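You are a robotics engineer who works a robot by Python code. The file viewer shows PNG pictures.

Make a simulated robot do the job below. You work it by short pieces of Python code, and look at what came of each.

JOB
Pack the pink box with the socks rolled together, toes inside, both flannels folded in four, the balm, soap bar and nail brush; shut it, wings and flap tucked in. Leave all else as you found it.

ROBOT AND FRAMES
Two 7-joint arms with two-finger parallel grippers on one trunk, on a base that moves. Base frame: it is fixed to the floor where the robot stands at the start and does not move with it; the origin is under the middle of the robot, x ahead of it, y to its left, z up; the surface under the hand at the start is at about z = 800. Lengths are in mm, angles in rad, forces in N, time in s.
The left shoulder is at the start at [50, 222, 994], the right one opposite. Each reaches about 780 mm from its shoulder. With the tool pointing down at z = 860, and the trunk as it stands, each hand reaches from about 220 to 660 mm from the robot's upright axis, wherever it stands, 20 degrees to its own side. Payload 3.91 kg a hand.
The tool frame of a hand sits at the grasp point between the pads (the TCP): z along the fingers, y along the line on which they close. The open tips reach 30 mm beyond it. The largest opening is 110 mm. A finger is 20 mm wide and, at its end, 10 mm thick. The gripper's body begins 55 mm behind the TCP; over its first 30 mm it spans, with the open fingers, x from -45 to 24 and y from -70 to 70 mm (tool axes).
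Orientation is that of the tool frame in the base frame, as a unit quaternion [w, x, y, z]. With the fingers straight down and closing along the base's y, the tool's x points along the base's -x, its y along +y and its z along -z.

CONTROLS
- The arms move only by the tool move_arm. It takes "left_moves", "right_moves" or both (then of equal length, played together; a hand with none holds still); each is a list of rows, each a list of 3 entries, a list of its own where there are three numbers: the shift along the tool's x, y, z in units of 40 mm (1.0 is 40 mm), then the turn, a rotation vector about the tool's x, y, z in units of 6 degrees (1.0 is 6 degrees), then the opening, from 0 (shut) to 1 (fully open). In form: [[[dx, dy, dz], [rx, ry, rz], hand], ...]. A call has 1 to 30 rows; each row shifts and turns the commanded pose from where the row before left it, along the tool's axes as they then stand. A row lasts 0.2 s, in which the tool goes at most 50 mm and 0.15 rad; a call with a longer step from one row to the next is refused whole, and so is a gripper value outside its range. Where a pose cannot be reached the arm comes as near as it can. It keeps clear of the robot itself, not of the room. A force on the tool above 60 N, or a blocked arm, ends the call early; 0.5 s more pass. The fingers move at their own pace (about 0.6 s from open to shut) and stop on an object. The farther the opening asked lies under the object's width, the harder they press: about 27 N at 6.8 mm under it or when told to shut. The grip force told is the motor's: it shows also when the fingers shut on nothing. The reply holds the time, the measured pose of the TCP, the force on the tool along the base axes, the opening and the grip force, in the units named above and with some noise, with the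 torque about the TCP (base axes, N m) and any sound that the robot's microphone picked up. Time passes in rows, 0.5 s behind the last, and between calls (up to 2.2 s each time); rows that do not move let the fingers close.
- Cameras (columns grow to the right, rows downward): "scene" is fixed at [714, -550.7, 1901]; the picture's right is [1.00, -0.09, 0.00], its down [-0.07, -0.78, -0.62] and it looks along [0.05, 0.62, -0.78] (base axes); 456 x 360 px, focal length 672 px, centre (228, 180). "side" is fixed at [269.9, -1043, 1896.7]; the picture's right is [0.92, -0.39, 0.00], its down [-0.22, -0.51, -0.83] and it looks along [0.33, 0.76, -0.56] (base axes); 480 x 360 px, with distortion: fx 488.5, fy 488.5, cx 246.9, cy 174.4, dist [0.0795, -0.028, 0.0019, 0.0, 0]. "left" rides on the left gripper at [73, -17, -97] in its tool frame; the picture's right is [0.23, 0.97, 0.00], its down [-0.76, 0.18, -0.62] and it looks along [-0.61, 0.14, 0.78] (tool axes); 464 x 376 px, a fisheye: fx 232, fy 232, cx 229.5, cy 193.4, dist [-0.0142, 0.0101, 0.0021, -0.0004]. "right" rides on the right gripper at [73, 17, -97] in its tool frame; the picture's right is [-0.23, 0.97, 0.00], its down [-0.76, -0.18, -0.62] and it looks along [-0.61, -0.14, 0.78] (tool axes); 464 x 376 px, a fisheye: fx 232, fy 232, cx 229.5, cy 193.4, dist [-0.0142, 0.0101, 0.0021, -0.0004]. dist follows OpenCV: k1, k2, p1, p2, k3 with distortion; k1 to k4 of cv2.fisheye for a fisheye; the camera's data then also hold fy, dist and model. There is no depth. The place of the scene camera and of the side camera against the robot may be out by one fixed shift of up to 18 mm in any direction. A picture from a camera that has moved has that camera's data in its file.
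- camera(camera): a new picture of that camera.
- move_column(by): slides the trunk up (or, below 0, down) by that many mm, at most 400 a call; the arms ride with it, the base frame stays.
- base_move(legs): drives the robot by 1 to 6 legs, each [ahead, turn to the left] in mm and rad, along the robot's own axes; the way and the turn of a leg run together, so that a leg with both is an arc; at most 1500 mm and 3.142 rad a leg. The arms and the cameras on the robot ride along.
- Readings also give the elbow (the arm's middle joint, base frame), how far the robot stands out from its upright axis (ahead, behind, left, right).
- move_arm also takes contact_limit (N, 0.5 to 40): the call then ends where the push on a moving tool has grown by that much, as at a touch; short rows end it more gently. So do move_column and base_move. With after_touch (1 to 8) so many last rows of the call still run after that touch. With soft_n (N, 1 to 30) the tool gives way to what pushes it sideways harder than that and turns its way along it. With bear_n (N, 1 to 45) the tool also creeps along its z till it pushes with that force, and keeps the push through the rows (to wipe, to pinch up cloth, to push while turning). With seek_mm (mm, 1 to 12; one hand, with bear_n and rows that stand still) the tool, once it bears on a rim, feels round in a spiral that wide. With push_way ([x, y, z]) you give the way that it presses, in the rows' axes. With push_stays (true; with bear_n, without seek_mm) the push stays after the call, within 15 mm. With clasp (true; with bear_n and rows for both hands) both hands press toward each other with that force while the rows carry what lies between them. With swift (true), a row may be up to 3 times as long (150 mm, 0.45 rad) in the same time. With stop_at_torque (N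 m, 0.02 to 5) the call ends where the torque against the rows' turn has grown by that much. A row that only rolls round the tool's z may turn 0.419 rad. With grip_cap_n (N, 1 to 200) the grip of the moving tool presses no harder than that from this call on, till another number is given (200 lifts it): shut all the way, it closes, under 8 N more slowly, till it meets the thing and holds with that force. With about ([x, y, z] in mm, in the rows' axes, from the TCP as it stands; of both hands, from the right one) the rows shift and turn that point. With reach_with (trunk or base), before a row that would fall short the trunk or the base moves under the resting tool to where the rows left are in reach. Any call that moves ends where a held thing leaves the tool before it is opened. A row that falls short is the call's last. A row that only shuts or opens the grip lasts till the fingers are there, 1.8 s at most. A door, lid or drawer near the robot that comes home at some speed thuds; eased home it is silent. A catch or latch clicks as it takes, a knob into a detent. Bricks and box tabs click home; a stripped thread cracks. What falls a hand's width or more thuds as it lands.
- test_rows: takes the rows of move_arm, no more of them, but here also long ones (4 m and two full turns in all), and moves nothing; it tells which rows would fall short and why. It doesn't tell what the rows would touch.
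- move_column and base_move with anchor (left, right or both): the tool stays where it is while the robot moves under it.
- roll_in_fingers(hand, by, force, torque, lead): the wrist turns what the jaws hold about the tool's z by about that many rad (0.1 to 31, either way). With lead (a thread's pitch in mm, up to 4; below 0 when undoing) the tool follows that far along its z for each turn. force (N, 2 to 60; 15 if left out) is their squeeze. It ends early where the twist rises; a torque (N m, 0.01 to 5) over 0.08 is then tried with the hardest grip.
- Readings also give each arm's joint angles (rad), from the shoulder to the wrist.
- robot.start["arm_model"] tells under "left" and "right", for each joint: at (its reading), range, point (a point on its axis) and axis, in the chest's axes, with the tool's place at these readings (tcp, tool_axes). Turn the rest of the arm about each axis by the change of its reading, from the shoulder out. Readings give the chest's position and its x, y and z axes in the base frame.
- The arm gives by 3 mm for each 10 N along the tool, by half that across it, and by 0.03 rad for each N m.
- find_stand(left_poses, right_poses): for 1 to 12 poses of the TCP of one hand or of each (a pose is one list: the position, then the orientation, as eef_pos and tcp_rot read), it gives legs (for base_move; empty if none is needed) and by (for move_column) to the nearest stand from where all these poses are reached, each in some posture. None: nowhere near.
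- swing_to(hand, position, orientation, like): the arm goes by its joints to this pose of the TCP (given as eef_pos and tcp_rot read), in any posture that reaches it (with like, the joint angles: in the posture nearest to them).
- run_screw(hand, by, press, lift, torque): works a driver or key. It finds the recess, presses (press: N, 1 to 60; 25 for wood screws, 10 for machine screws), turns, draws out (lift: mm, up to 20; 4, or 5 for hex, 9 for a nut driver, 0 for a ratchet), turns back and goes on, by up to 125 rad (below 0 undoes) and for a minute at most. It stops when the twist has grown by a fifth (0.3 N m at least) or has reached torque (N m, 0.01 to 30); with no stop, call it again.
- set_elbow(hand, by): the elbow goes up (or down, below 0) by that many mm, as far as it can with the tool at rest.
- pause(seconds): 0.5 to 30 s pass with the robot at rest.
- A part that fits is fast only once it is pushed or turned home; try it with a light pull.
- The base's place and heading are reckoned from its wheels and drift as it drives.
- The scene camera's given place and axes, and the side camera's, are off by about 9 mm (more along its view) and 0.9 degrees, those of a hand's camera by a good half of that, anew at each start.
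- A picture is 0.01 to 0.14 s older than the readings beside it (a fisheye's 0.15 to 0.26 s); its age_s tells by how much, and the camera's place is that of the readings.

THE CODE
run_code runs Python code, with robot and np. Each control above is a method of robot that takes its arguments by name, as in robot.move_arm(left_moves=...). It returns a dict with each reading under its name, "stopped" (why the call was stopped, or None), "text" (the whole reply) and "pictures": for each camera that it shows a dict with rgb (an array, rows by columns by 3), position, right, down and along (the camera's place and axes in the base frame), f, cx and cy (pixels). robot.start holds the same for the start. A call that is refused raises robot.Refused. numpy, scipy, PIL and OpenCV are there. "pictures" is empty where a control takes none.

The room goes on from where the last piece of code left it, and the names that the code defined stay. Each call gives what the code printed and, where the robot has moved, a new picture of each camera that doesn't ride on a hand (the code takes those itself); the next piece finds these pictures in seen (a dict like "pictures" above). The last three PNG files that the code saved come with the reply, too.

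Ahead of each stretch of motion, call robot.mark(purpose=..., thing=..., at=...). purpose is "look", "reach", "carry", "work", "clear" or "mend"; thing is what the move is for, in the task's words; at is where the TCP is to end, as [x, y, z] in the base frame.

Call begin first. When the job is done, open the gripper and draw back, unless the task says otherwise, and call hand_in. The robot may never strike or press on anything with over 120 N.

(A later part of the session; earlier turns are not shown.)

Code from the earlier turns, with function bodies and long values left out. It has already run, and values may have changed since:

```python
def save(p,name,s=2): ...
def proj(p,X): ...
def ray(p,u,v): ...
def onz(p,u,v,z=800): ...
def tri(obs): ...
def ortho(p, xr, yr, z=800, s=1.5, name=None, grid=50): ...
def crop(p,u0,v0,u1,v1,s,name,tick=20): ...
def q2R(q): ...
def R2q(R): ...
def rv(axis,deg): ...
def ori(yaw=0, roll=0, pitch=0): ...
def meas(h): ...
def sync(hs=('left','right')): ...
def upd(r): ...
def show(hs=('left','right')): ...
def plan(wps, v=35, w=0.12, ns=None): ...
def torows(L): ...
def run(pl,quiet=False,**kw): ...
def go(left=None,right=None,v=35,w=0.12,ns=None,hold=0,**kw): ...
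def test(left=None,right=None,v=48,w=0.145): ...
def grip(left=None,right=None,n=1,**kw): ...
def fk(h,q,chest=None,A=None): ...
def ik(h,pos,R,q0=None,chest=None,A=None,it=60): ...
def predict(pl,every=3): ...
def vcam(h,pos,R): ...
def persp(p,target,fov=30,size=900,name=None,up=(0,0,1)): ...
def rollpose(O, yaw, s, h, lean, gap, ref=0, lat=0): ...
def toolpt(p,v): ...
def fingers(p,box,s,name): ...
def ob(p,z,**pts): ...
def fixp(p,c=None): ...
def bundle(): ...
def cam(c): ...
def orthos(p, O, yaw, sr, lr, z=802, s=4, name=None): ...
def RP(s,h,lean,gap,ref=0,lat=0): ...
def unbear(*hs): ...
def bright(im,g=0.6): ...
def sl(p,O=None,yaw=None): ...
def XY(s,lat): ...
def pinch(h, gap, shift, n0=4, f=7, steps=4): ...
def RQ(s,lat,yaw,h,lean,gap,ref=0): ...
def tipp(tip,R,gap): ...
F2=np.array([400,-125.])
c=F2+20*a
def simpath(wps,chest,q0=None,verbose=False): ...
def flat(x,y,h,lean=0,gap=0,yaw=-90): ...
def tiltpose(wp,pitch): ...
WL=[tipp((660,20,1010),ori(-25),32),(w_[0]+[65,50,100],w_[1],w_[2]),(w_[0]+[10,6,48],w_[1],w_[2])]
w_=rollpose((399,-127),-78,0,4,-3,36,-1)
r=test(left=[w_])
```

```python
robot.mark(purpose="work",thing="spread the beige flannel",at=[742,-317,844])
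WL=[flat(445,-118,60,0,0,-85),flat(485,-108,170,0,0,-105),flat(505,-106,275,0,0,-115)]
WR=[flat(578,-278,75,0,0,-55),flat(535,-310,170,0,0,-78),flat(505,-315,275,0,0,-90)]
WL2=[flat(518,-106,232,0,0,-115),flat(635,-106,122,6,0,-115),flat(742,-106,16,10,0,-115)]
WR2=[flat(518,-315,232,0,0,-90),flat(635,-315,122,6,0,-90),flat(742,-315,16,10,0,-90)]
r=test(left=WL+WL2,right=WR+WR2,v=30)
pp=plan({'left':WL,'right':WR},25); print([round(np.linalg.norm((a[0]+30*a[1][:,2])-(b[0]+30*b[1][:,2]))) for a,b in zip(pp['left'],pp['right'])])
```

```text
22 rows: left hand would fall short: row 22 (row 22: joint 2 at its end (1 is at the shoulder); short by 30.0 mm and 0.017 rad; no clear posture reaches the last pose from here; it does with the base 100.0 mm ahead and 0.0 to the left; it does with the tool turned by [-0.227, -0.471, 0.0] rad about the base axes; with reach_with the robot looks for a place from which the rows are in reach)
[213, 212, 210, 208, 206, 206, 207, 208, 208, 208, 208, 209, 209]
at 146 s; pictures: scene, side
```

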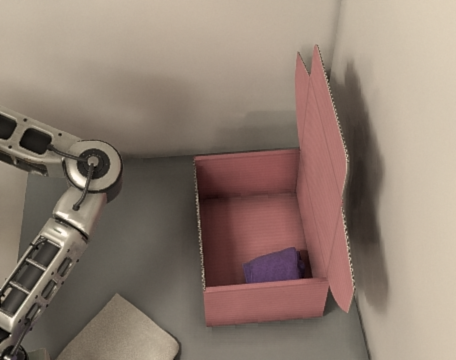

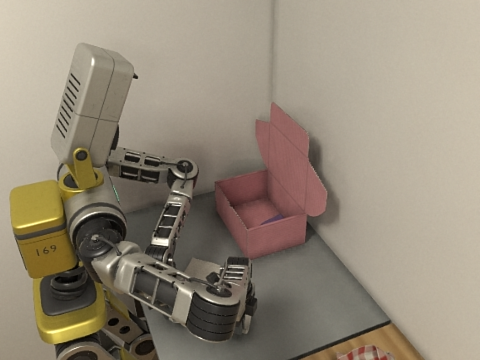

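```python
go(left=WL,right=WR,v=28)
ps=cam('side'); crop(ps,120,130,300,340,5,'a.png'); pl=cam('left'); save(pl,'b.png'); crop(cam('scene'),0,180,200,360,5,'c.png')
```

```text
left p [ 505.3 -106.4 1106.5] err [ 0.3 -0.4  1.5] 0.4deg F [-1.6, 1.1, -0.9] gap 4.6 gF 19.7 
   q [ 1.83 -0.12 -1.33  1.73  1.85 -1.74 -0.1 ] elb [579.0, 167.0, 1244.0]
right p [ 503.9 -314.7 1105.3] err [-1.1  0.3  0.3] 0.2deg F [1.2, 0.3, 1.3] gap 4.4 gF 17.6 
   q [ 2.2   1.51 -1.65  2.35 -1.13  1.92 -0.65] elb [328.0, -517.0, 1187.0]
t 149.0 stopped None out [400.0, 290.0, 290.0, 580.0] chest [246.7, 0.8, 1165.2] {"left joints allow a turn about the tool's z of": [2.967, -3.665], "right joints allow a turn about the tool's z of": [3.665, -2.269]}
at 150 s; pictures: scene, side, a.png, b.png, c.png
```

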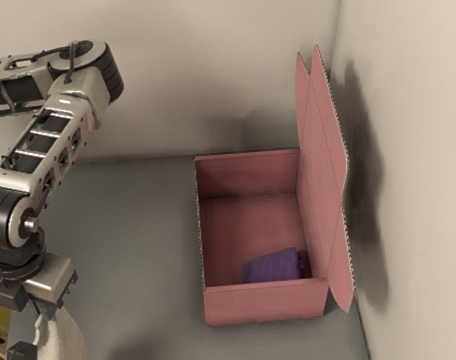

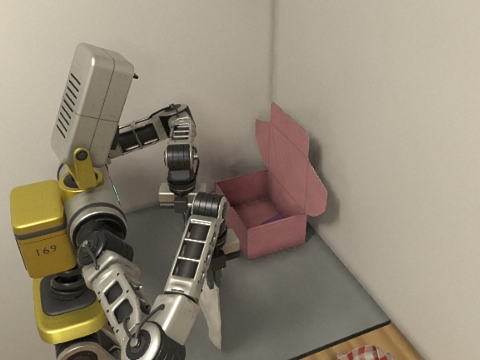

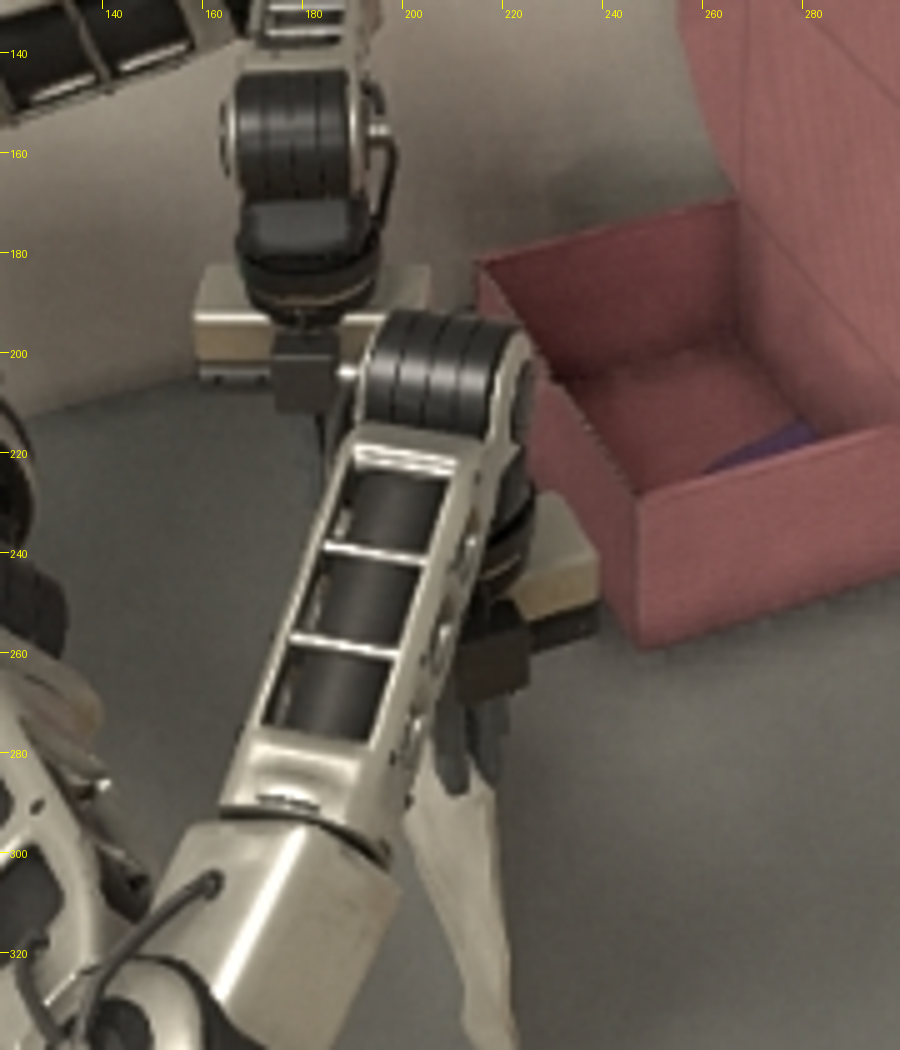

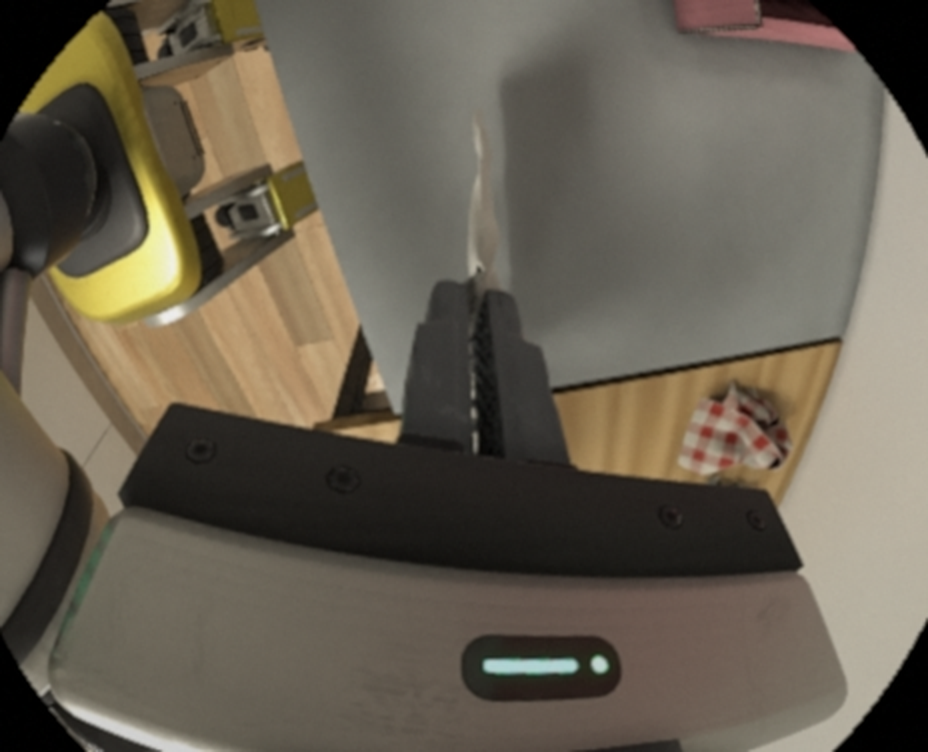

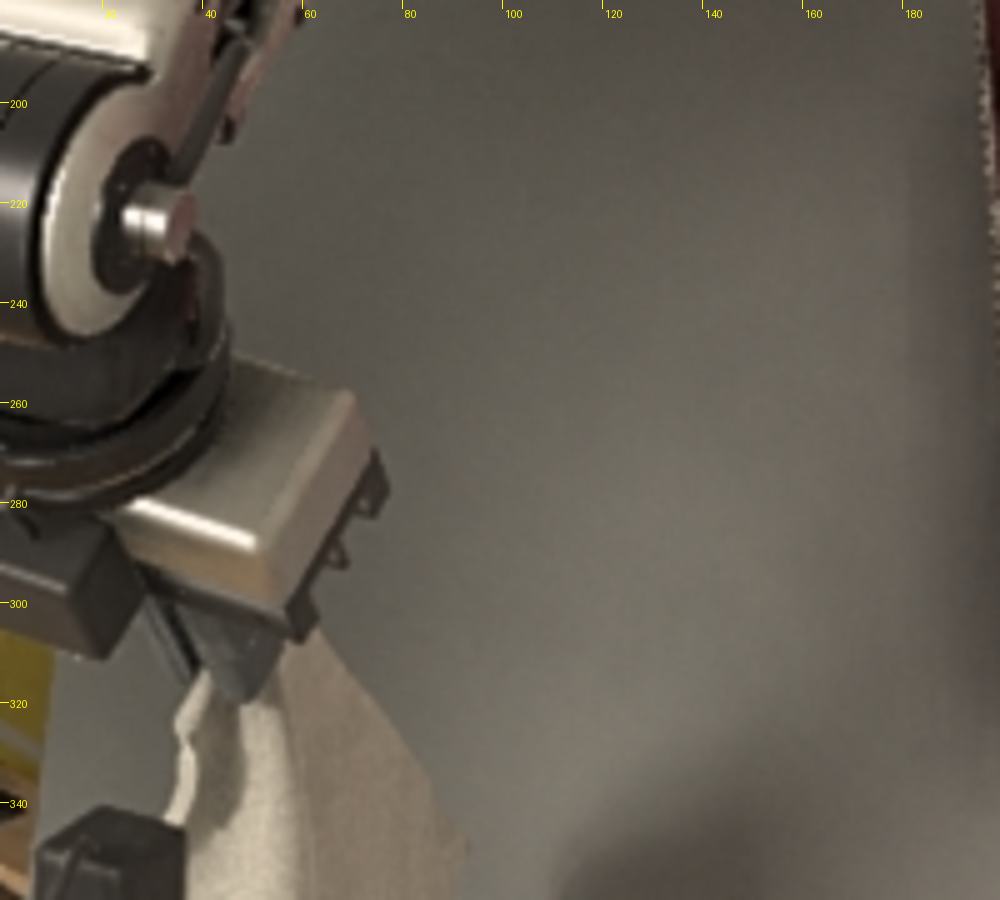

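```python
sync()
WL2=[flat(515,-106,234,0,0,-115),flat(610,-106,145,0,0,-115),flat(700,-106,62,0,0,-115)]
WR2=[flat(515,-315,234,0,0,-90),flat(610,-315,145,0,0,-90),flat(700,-315,62,0,0,-90)]
r=test(left=WL2,right=WR2,v=30)
if 'every' in r['text']:
    go(left=WL2,right=WR2,v=22)
    pl=cam('left');pr=cam('right'); ortho(pl,(440,760),(-390,-30),803,2.8,'a.png',20); ortho(pr,(440,760),(-390,-30),803,2.8,'b.png',20); ortho(cam('side'),(440,760),(-390,-30),803,2.8,'c.png',20)
```

```text
10 rows: every row is in reach
left p [ 699.6 -106.7  890.8] err [-0.4 -0.7 -1.2] 0.5deg F [-1.6, 0.4, 0.8] gap 4.6 gF 20.2 
   q [ 1.43 -0.16 -1.69  1.05  1.5  -1.42 -0.79] elb [584.0, 155.0, 1125.0]
right p [ 700.6 -315.4  891.4] err [ 0.6 -0.4 -0.6] 0.2deg F [0.3, 1.0, -0.5] gap 4.4 gF 17.4 
   q [ 1.68  1.   -2.    1.66 -1.54  1.23 -0.93] elb [472.0, -462.0, 1178.0]
t 155.8 stopped None out [520.0, 290.0, 290.0, 530.0] chest [246.4, 0.8, 1167.1] {"left joints allow a turn about the tool's z of": [2.094, -3.84], "right joints allow a turn about the tool's z of": [3.84, -2.094]}
at 157 s; pictures: scene, side, a.png, b.png, c.png
```

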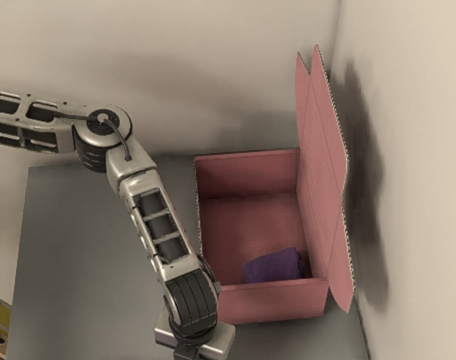

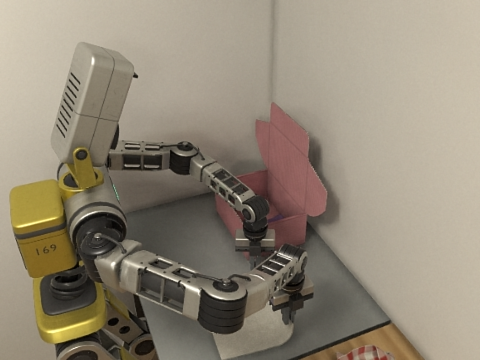

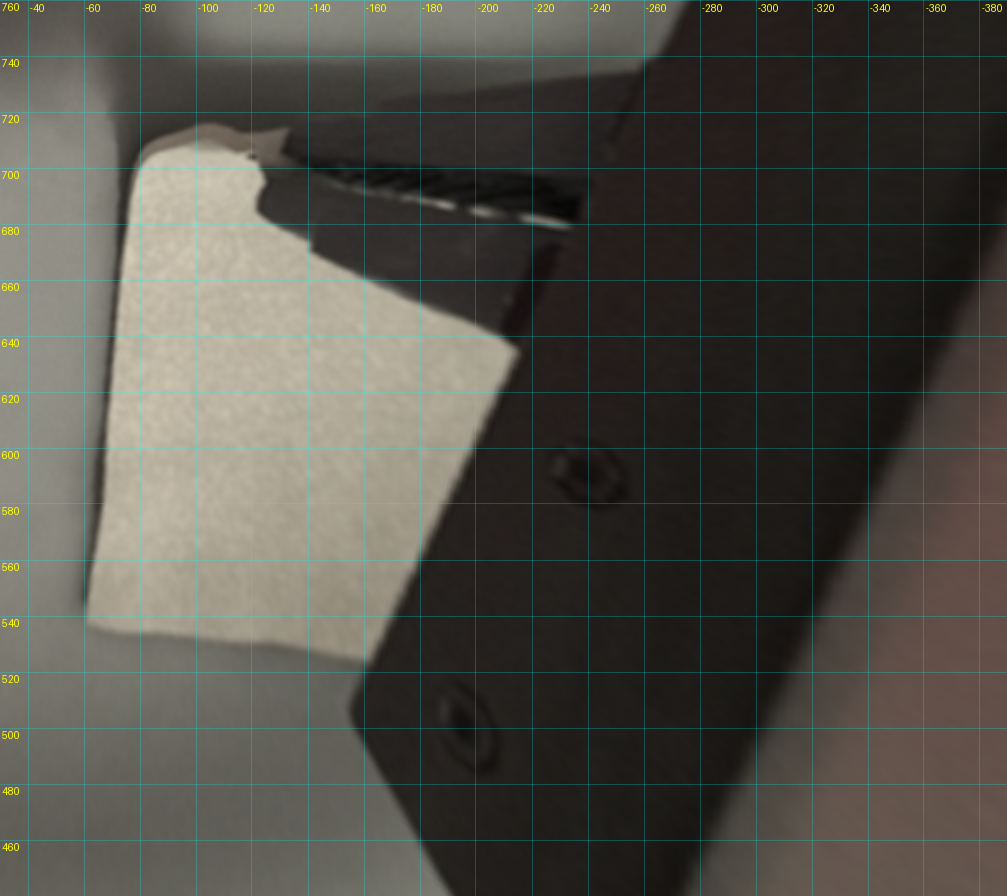

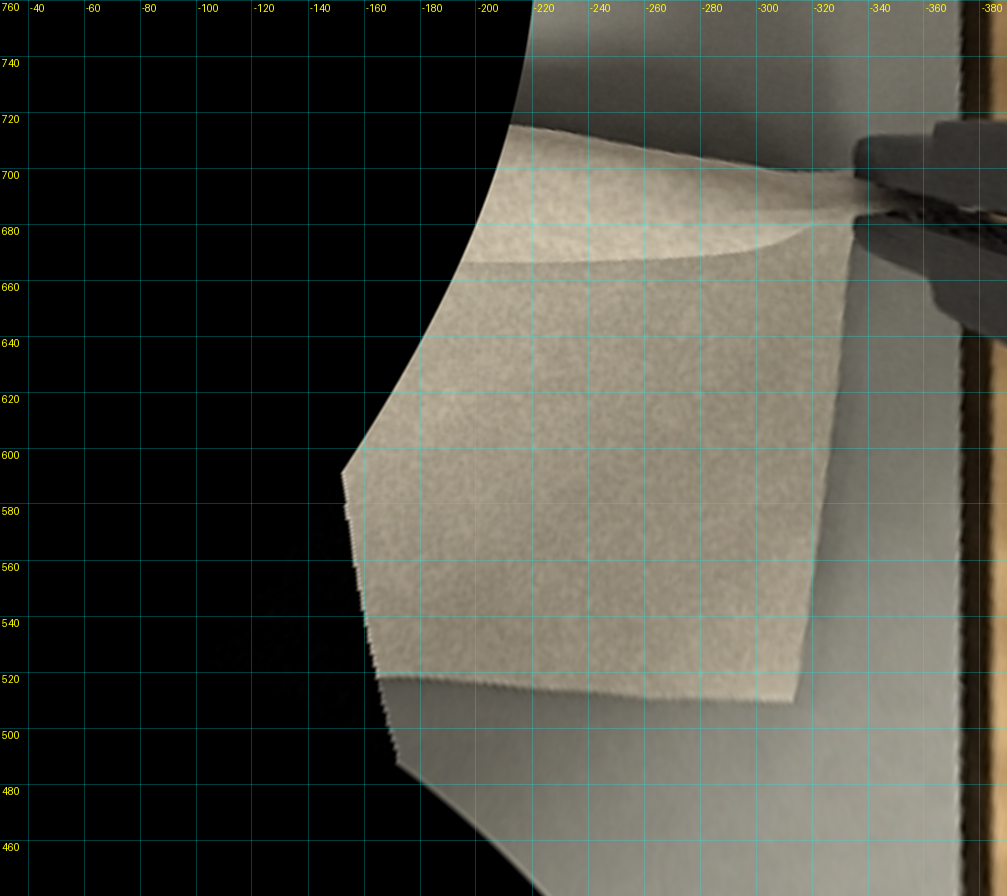

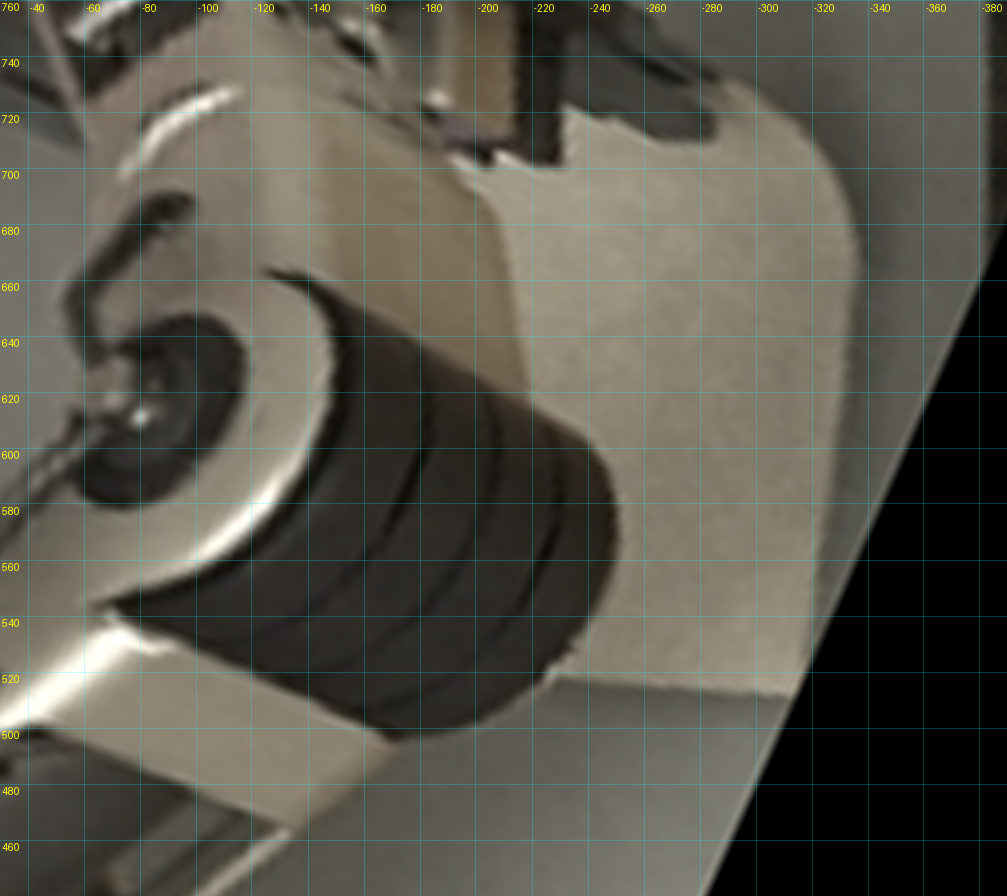

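```python
e=np.array([0.994,-0.113]); f=np.array([0.113,0.994])
TL=np.array([537,-61])+23*e-25*f; TR=np.array([510,-313])+25*e+20*f
def fl(P_,h,lean,gap,yaw): return rollpose(P_,yaw,0,h,lean,gap)
prof=[(128,84,-3),(78,84,-8),(28,54,-13),(0,13,-15)]
WL=[fl(TL+s*e,h,l,0,-120) for s,h,l in prof]; WR=[fl(TR+s*e,h,l,0,-96) for s,h,l in prof]
robot.mark(purpose="work",thing="fold the beige flannel in half",at=list(WR[-1][0]))
r=test(left=WL,right=WR,v=20)
if 'every' in r['text']:
    go(left=WL,right=WR,v=18)
    pl=cam('left');pr=cam('right'); ortho(pl,(440,760),(-390,-30),805,2.8,'a.png',20); ortho(pr,(440,760),(-390,-30),805,2.8,'b.png',20)
```

```text
11 rows: every row is in reach
left p [549.6 -84.7 841.7] err [-0.71 -0.13 -0.28] 0.3deg F [-3.1, -1.2, 2.2] gap 4.4 gF 19.8 
   q [ 1.38  0.01 -1.9   1.87  1.02 -1.28 -0.09] elb [588.0, 206.0, 1103.0]
right p [ 529.2 -295.4  842. ] err [-0.19 -0.27  0.02] 0.2deg F [-0.1, 0.6, 1.5] gap 4.4 gF 17.4 
   q [ 1.56  1.44 -2.23  2.43 -2.39  1.07 -0.24] elb [349.0, -515.0, 1152.0]
t 159.6 stopped None out [400.0, 290.0, 290.0, 580.0] chest [246.6, 0.8, 1164.5] {"left joints allow a turn about the tool's z of": [3.142, -3.84], "right joints allow a turn about the tool's z of": [3.142, -2.793]}
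at 160 s; pictures: scene, side, a.png, b.png
```

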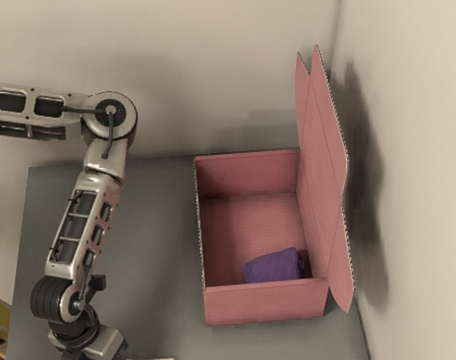

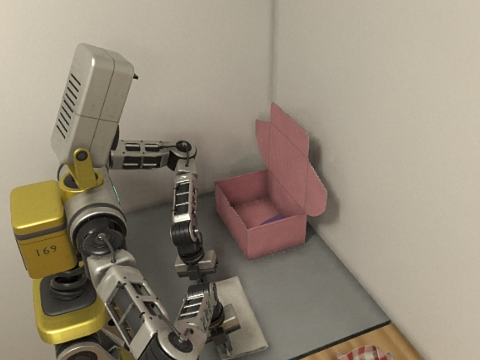

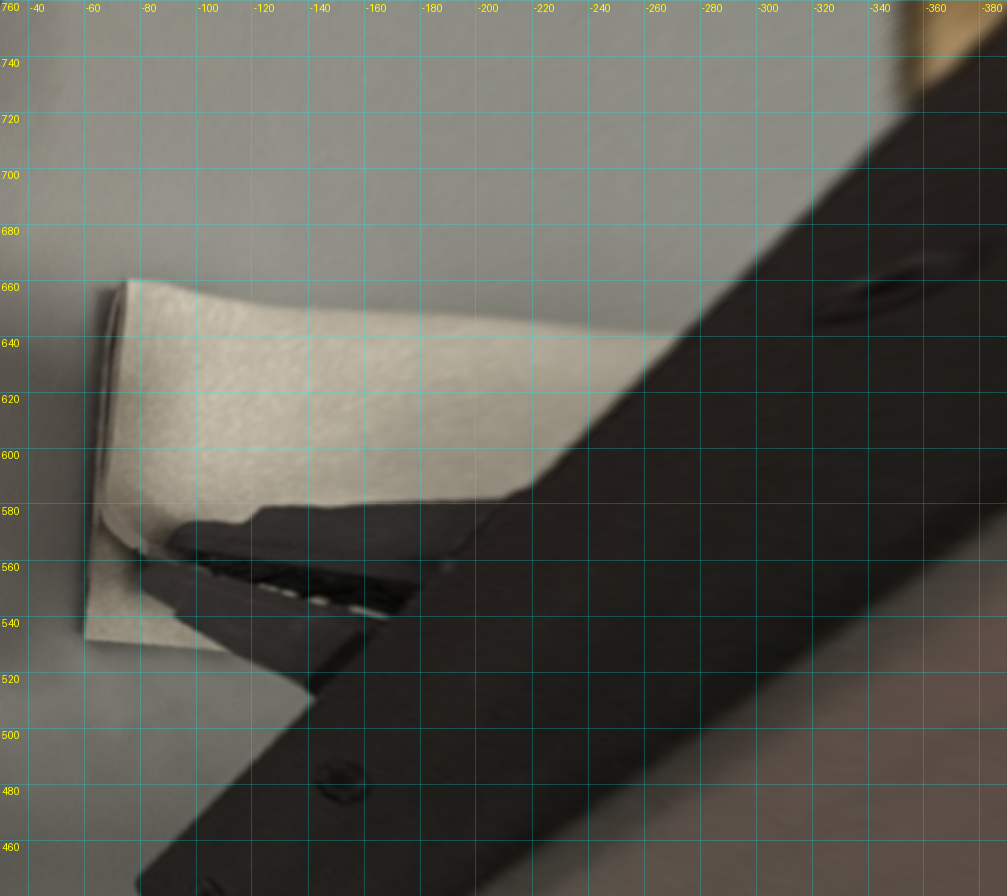

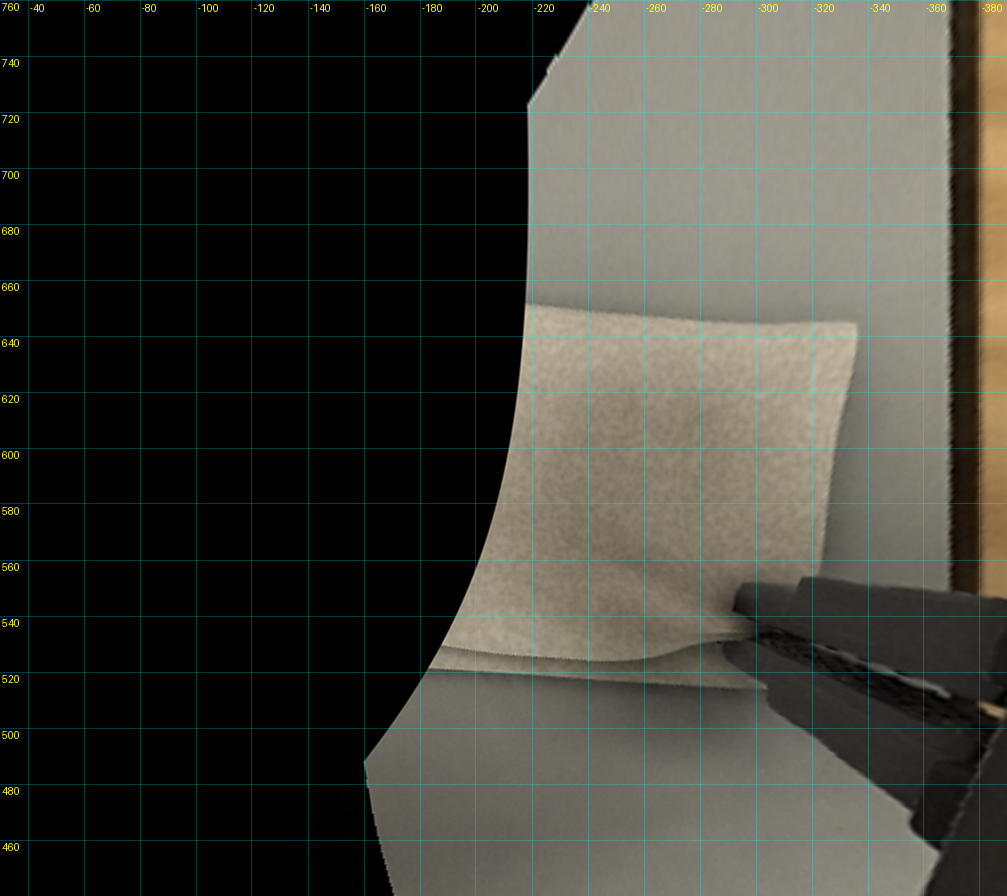

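```python
robot.mark(purpose="clear",thing="the half-folded beige flannel",at=[575,-312,885])
WL=[fl(TL-4*e,11,-15,0,-120),fl(TL-16*e,11,-15,26,-120),fl(TL-20*e,18,-13,32,-120),fl(TL-14*e,60,-6,34,-108),tipp((560,0,920),ori(-70),36)]
WR=[fl(TR-4*e,11,-15,0,-96),fl(TR-16*e,11,-15,26,-96),fl(TR-20*e,18,-13,32,-96),fl(TR-10*e,55,-6,34,-80),tipp((575,-312,868),ori(-10),36)]
r=test(left=WL,right=WR,v=20)
if 'every' in r['text']:
    go(left=WL,right=WR,ns=[1,2,1,2.5,8])
    pl=cam('left');pr=cam('right'); ortho(pl,(440,760),(-390,-30),805,2.8,'a.png',20); ortho(pr,(440,760),(-390,-30),805,2.8,'b.png',20)
```

```text
13 rows: every row is in reach
left p [560.4   0.1 949.6] err [ 0.4  0.1 -0.4] 0.3deg F [-1.7, -0.8, 0.6] gap 36.0 gF 0.0 
   q [ 1.48  0.29 -1.57  2.02  1.48 -1.58  0.5 ] elb [587.0, 288.0, 1138.0]
right p [ 575.1 -313.4  897.9] err [ 0.1 -1.4 -0.1] 0.4deg F [0.5, -0.5, 0.3] gap 35.2 gF 0.1 
   q [ 1.7   1.35 -2.    2.19 -1.72  1.31 -2.13] elb [378.0, -508.0, 1167.0]
t 163.3 stopped None out [390.0, 290.0, 340.0, 580.0] chest [246.7, 0.7, 1165.0] {"left joints allow a turn about the tool's z of": [3.491, -2.618], "right joints allow a turn about the tool's z of": [5.061, -0.873]}
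at 163 s; pictures: scene, side, a.png, b.png
```

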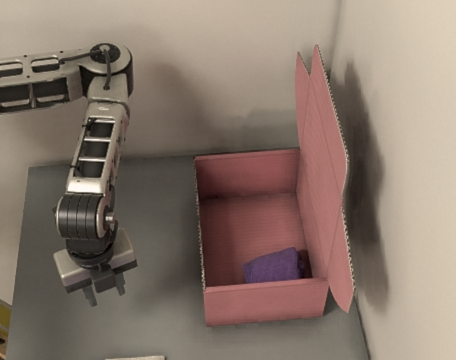

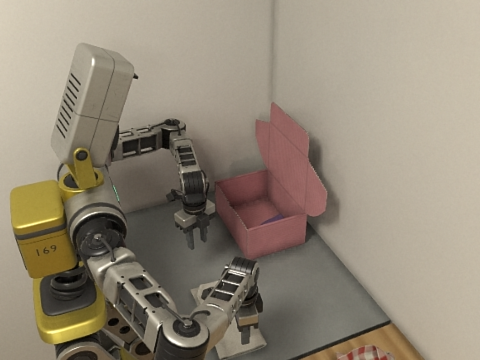

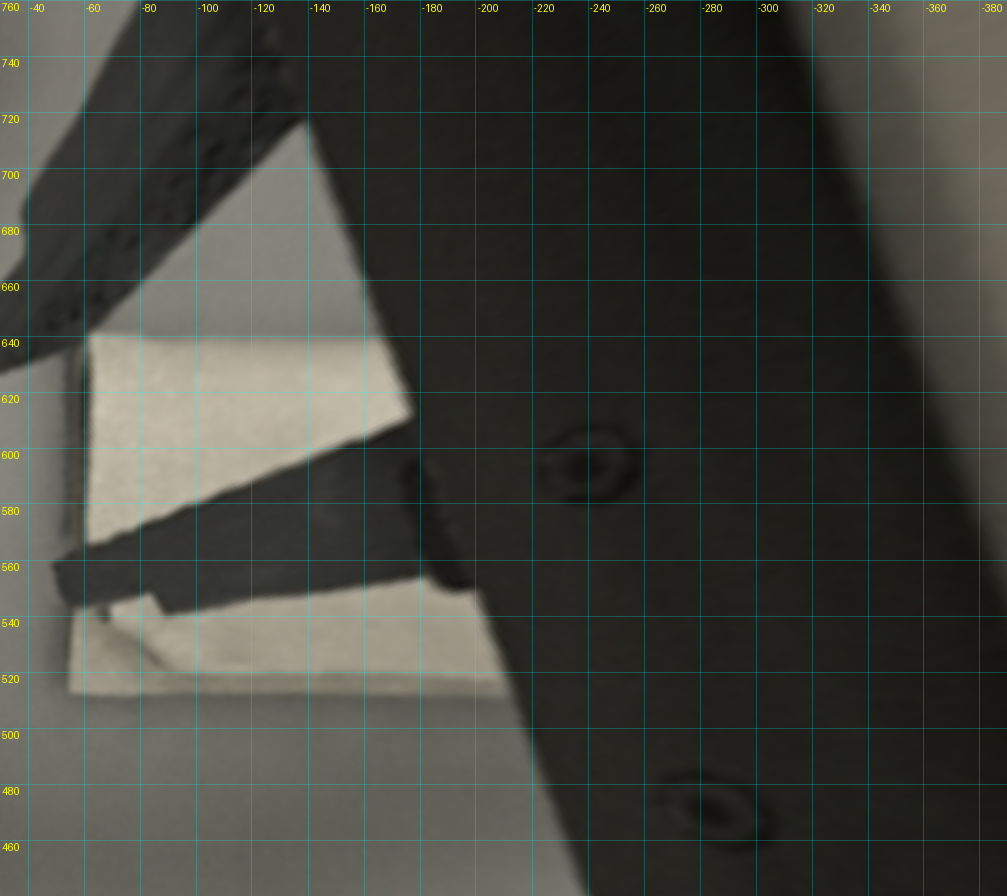

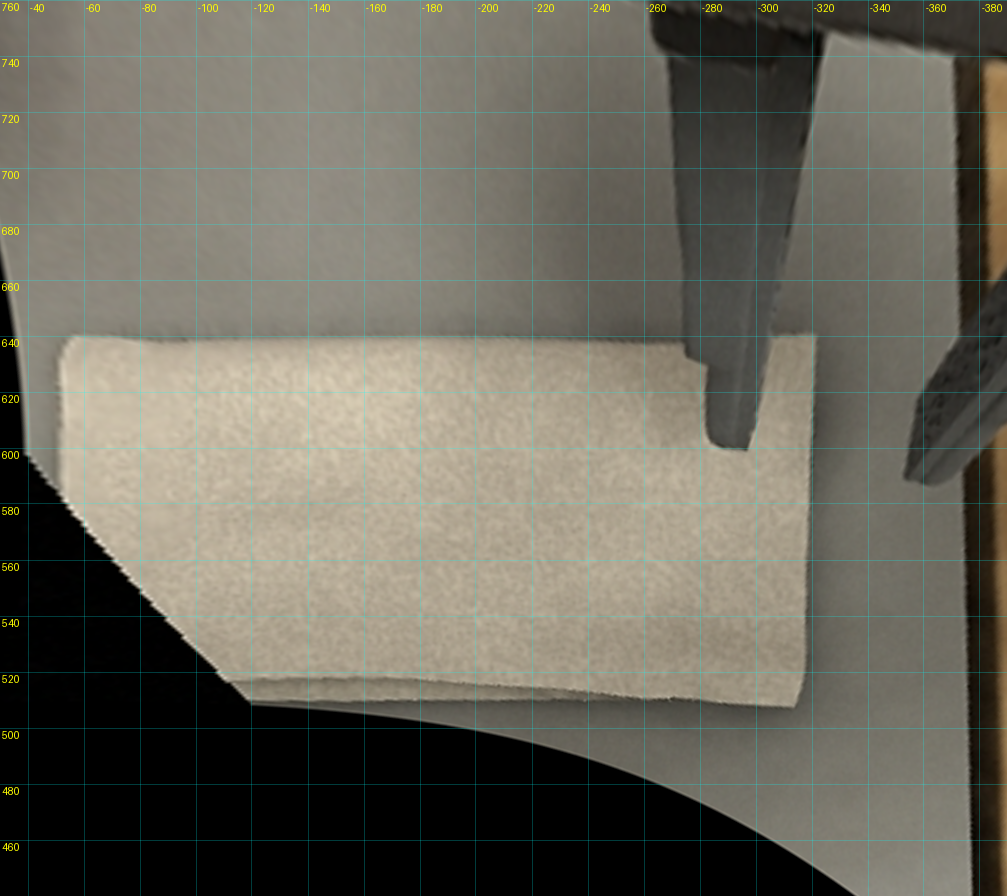

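```python
uv=proj(pl,[525,-70,805])[0].round().astype(int); print(uv)
crop(pl,uv[0]-45,uv[1]-45,uv[0]+45,uv[1]+45,10,'a.png',10)
ps=cam('side'); uv=proj(ps,[525,-70,805])[0].round().astype(int); crop(ps,uv[0]-25,uv[1]-25,uv[0]+45,uv[1]+25,14,'b.png',10)
```

```text
[174 138]
at 163 s; pictures: a.png, b.png
```

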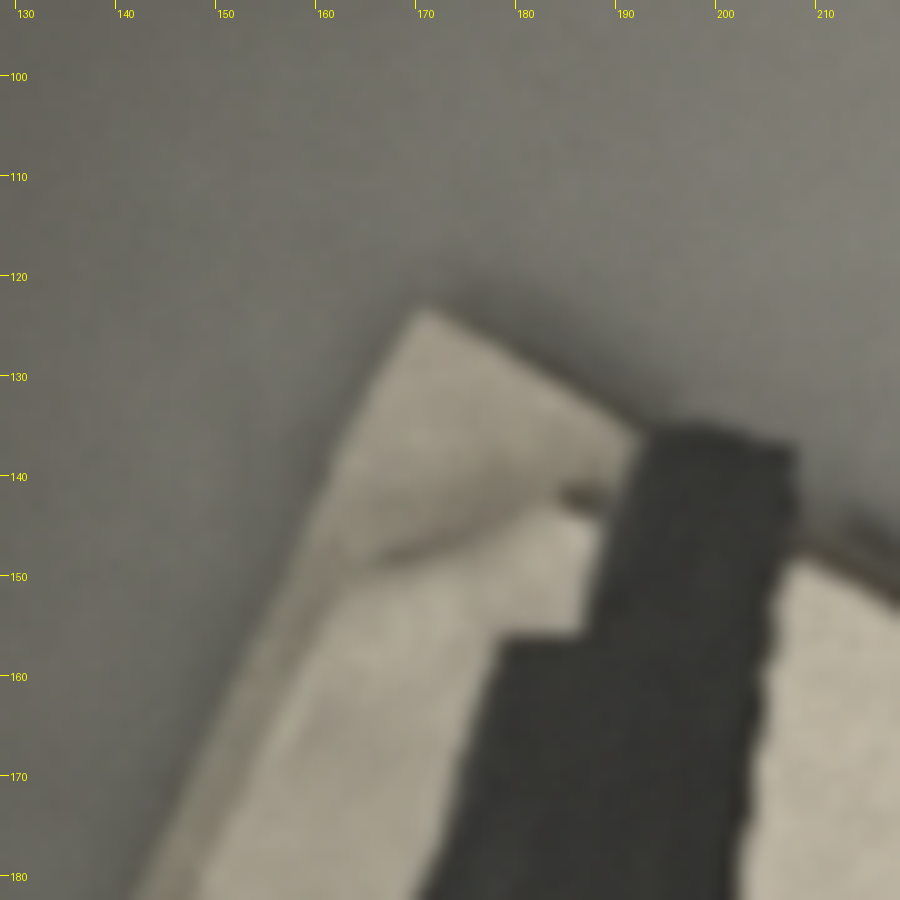

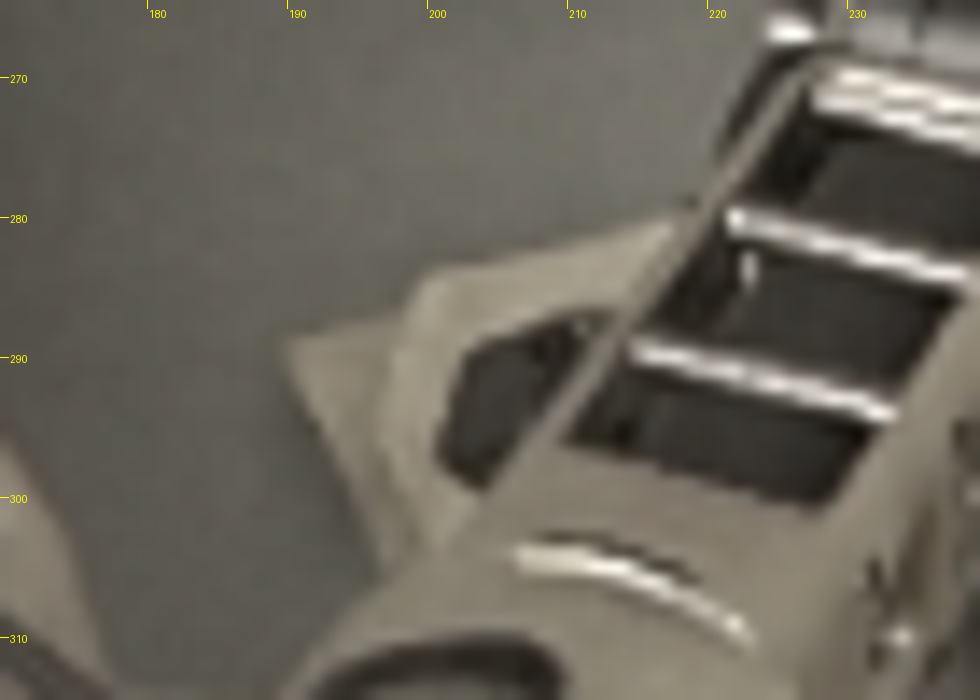

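```python
sync()
c=(568,-54)
WL=[rollpose(c,-10,6,50,7,40,1),rollpose(c,0,4,4,7,40,1)]
WR=[tipp((570,-360,905),ori(-10),36),tipp((560,-420,930),ori(-10),36)]
robot.mark(purpose="reach",thing="the short edge of the half-folded beige flannel",at=list(WL[-1][0]))
r=test(left=WL,right=WR,v=20); predict(plan({'left':WL}),100)
if 'every' in r['text']:
    go(left=WL,right=WR,v=22)
    pinch('left',40,-15,steps=5)
    pl=cam('left'); bright(crop(pl,110,0,370,220,4,None)).save('a.png')
```

```text
11 rows: every row is in reach
left 0 q [ 1.48  0.29 -1.57  2.02  1.48 -1.58  0.5 ] e 0.000 elb [ 587.  288. 1138.] wr [ 561.    0. 1140.]
left 11 q [ 1.2   0.14 -1.68  1.76  1.17 -1.37  1.66] e 0.000 elb [ 574.  244. 1055.] wr [ 568.  -43. 1025.]
left p [568.2 -66.7 836.2] err [ 0.2  -0.51 -0.01] 0.2deg F [-0.9, 0.6, 1.3] gap 39.2 gF 0.0 
   q [ 1.21  0.14 -1.68  1.75  1.18 -1.36  1.66] elb [574.0, 243.0, 1057.0]
right p [ 559.6 -419.4  961.2] err [-0.4  0.6  1.2] 0.2deg F [0.1, 0.3, 0.3] gap 35.2 gF 0.1 
   q [ 1.8   1.66 -1.84  2.09 -1.61  1.55 -2.54] elb [289.0, -520.0, 1158.0]
t 166.1 stopped None out [390.0, 290.0, 290.0, 580.0] chest [246.6, 0.9, 1165.1] {"left joints allow a turn about the tool's z of": [4.712, -1.92], "right joints allow a turn about the tool's z of": [5.411, -0.349]}
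left p [568.6 -82.1 834.3] err [0. 0. 0.] 0.0deg F [-2.1, 2.8, 6.3] gap 10.0 gF 24.1 
   q [ 1.2   0.09 -1.68  1.7   1.17 -1.36  1.66] elb [574.0, 228.0, 1054.0]
t 168.6 stopped None out [390.0, 290.0, 290.0, 580.0] chest [246.3, 1.0, 1165.0] {'left_mean force': [-1.91, 2.8, 6.37], 'right_mean force': [-0.19, 0.61, 0.51], "left joints allow a turn about the tool's z of": [4.712, -1.92]}
at 169 s; pictures: scene, side, a.png
```

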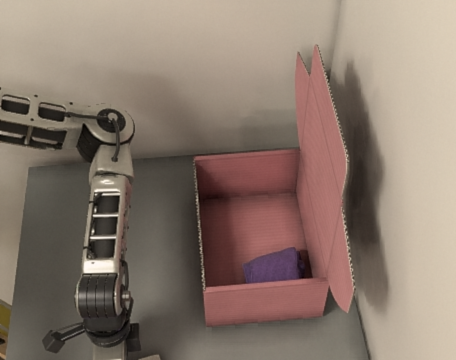

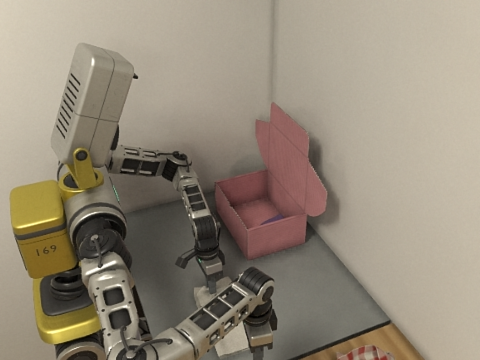

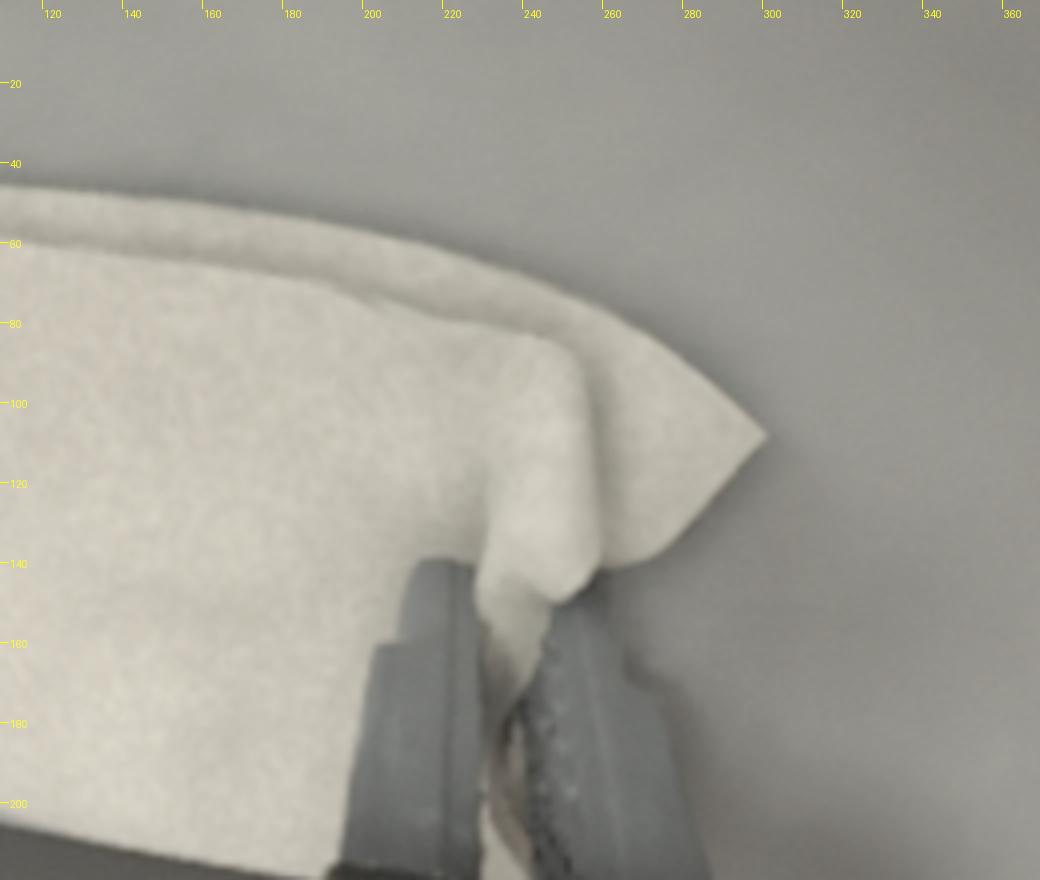

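```python
robot.mark(purpose="work",thing="fold the beige flannel in four",at=[568,-165,845])
WL=[rollpose((568,-70),0,0,20,7,0),rollpose((568,25),0,0,50,8,0)]
predict(plan({'left':WL}),100)
go(left=WL,v=22)
pl=cam('left'); crop(pl,110,0,370,220,4,'a.png'); ortho(pl,(460,700),(-260,90),805,3,'b.png',20); ortho(cam('side'),(460,700),(-260,90),805,3,'c.png',20)
```

```text
left 0 q [ 1.19  0.08 -1.68  1.7   1.16 -1.36  1.66] e 0.000 elb [ 573.  228. 1053.] wr [ 568.  -59. 1020.]
left 4 q [ 1.28  0.49 -1.62  2.07  1.25 -1.39  1.6 ] e 0.000 elb [ 558.  344. 1085.] wr [ 568.   56. 1068.]
left p [566.9  29.3 880.4] err [-1.1   0.12  0.69] 0.3deg F [-0.7, 0.3, -0.2] gap 9.6 gF 24.1 
   q [ 1.27  0.48 -1.62  2.07  1.25 -1.4   1.6 ] elb [558.0, 343.0, 1084.0]
t 170.3 stopped None out [380.0, 290.0, 400.0, 580.0] chest [246.6, 0.8, 1165.7] {"left joints allow a turn about the tool's z of": [4.712, -1.745]}
at 170 s; pictures: scene, side, a.png, b.png, c.png
```

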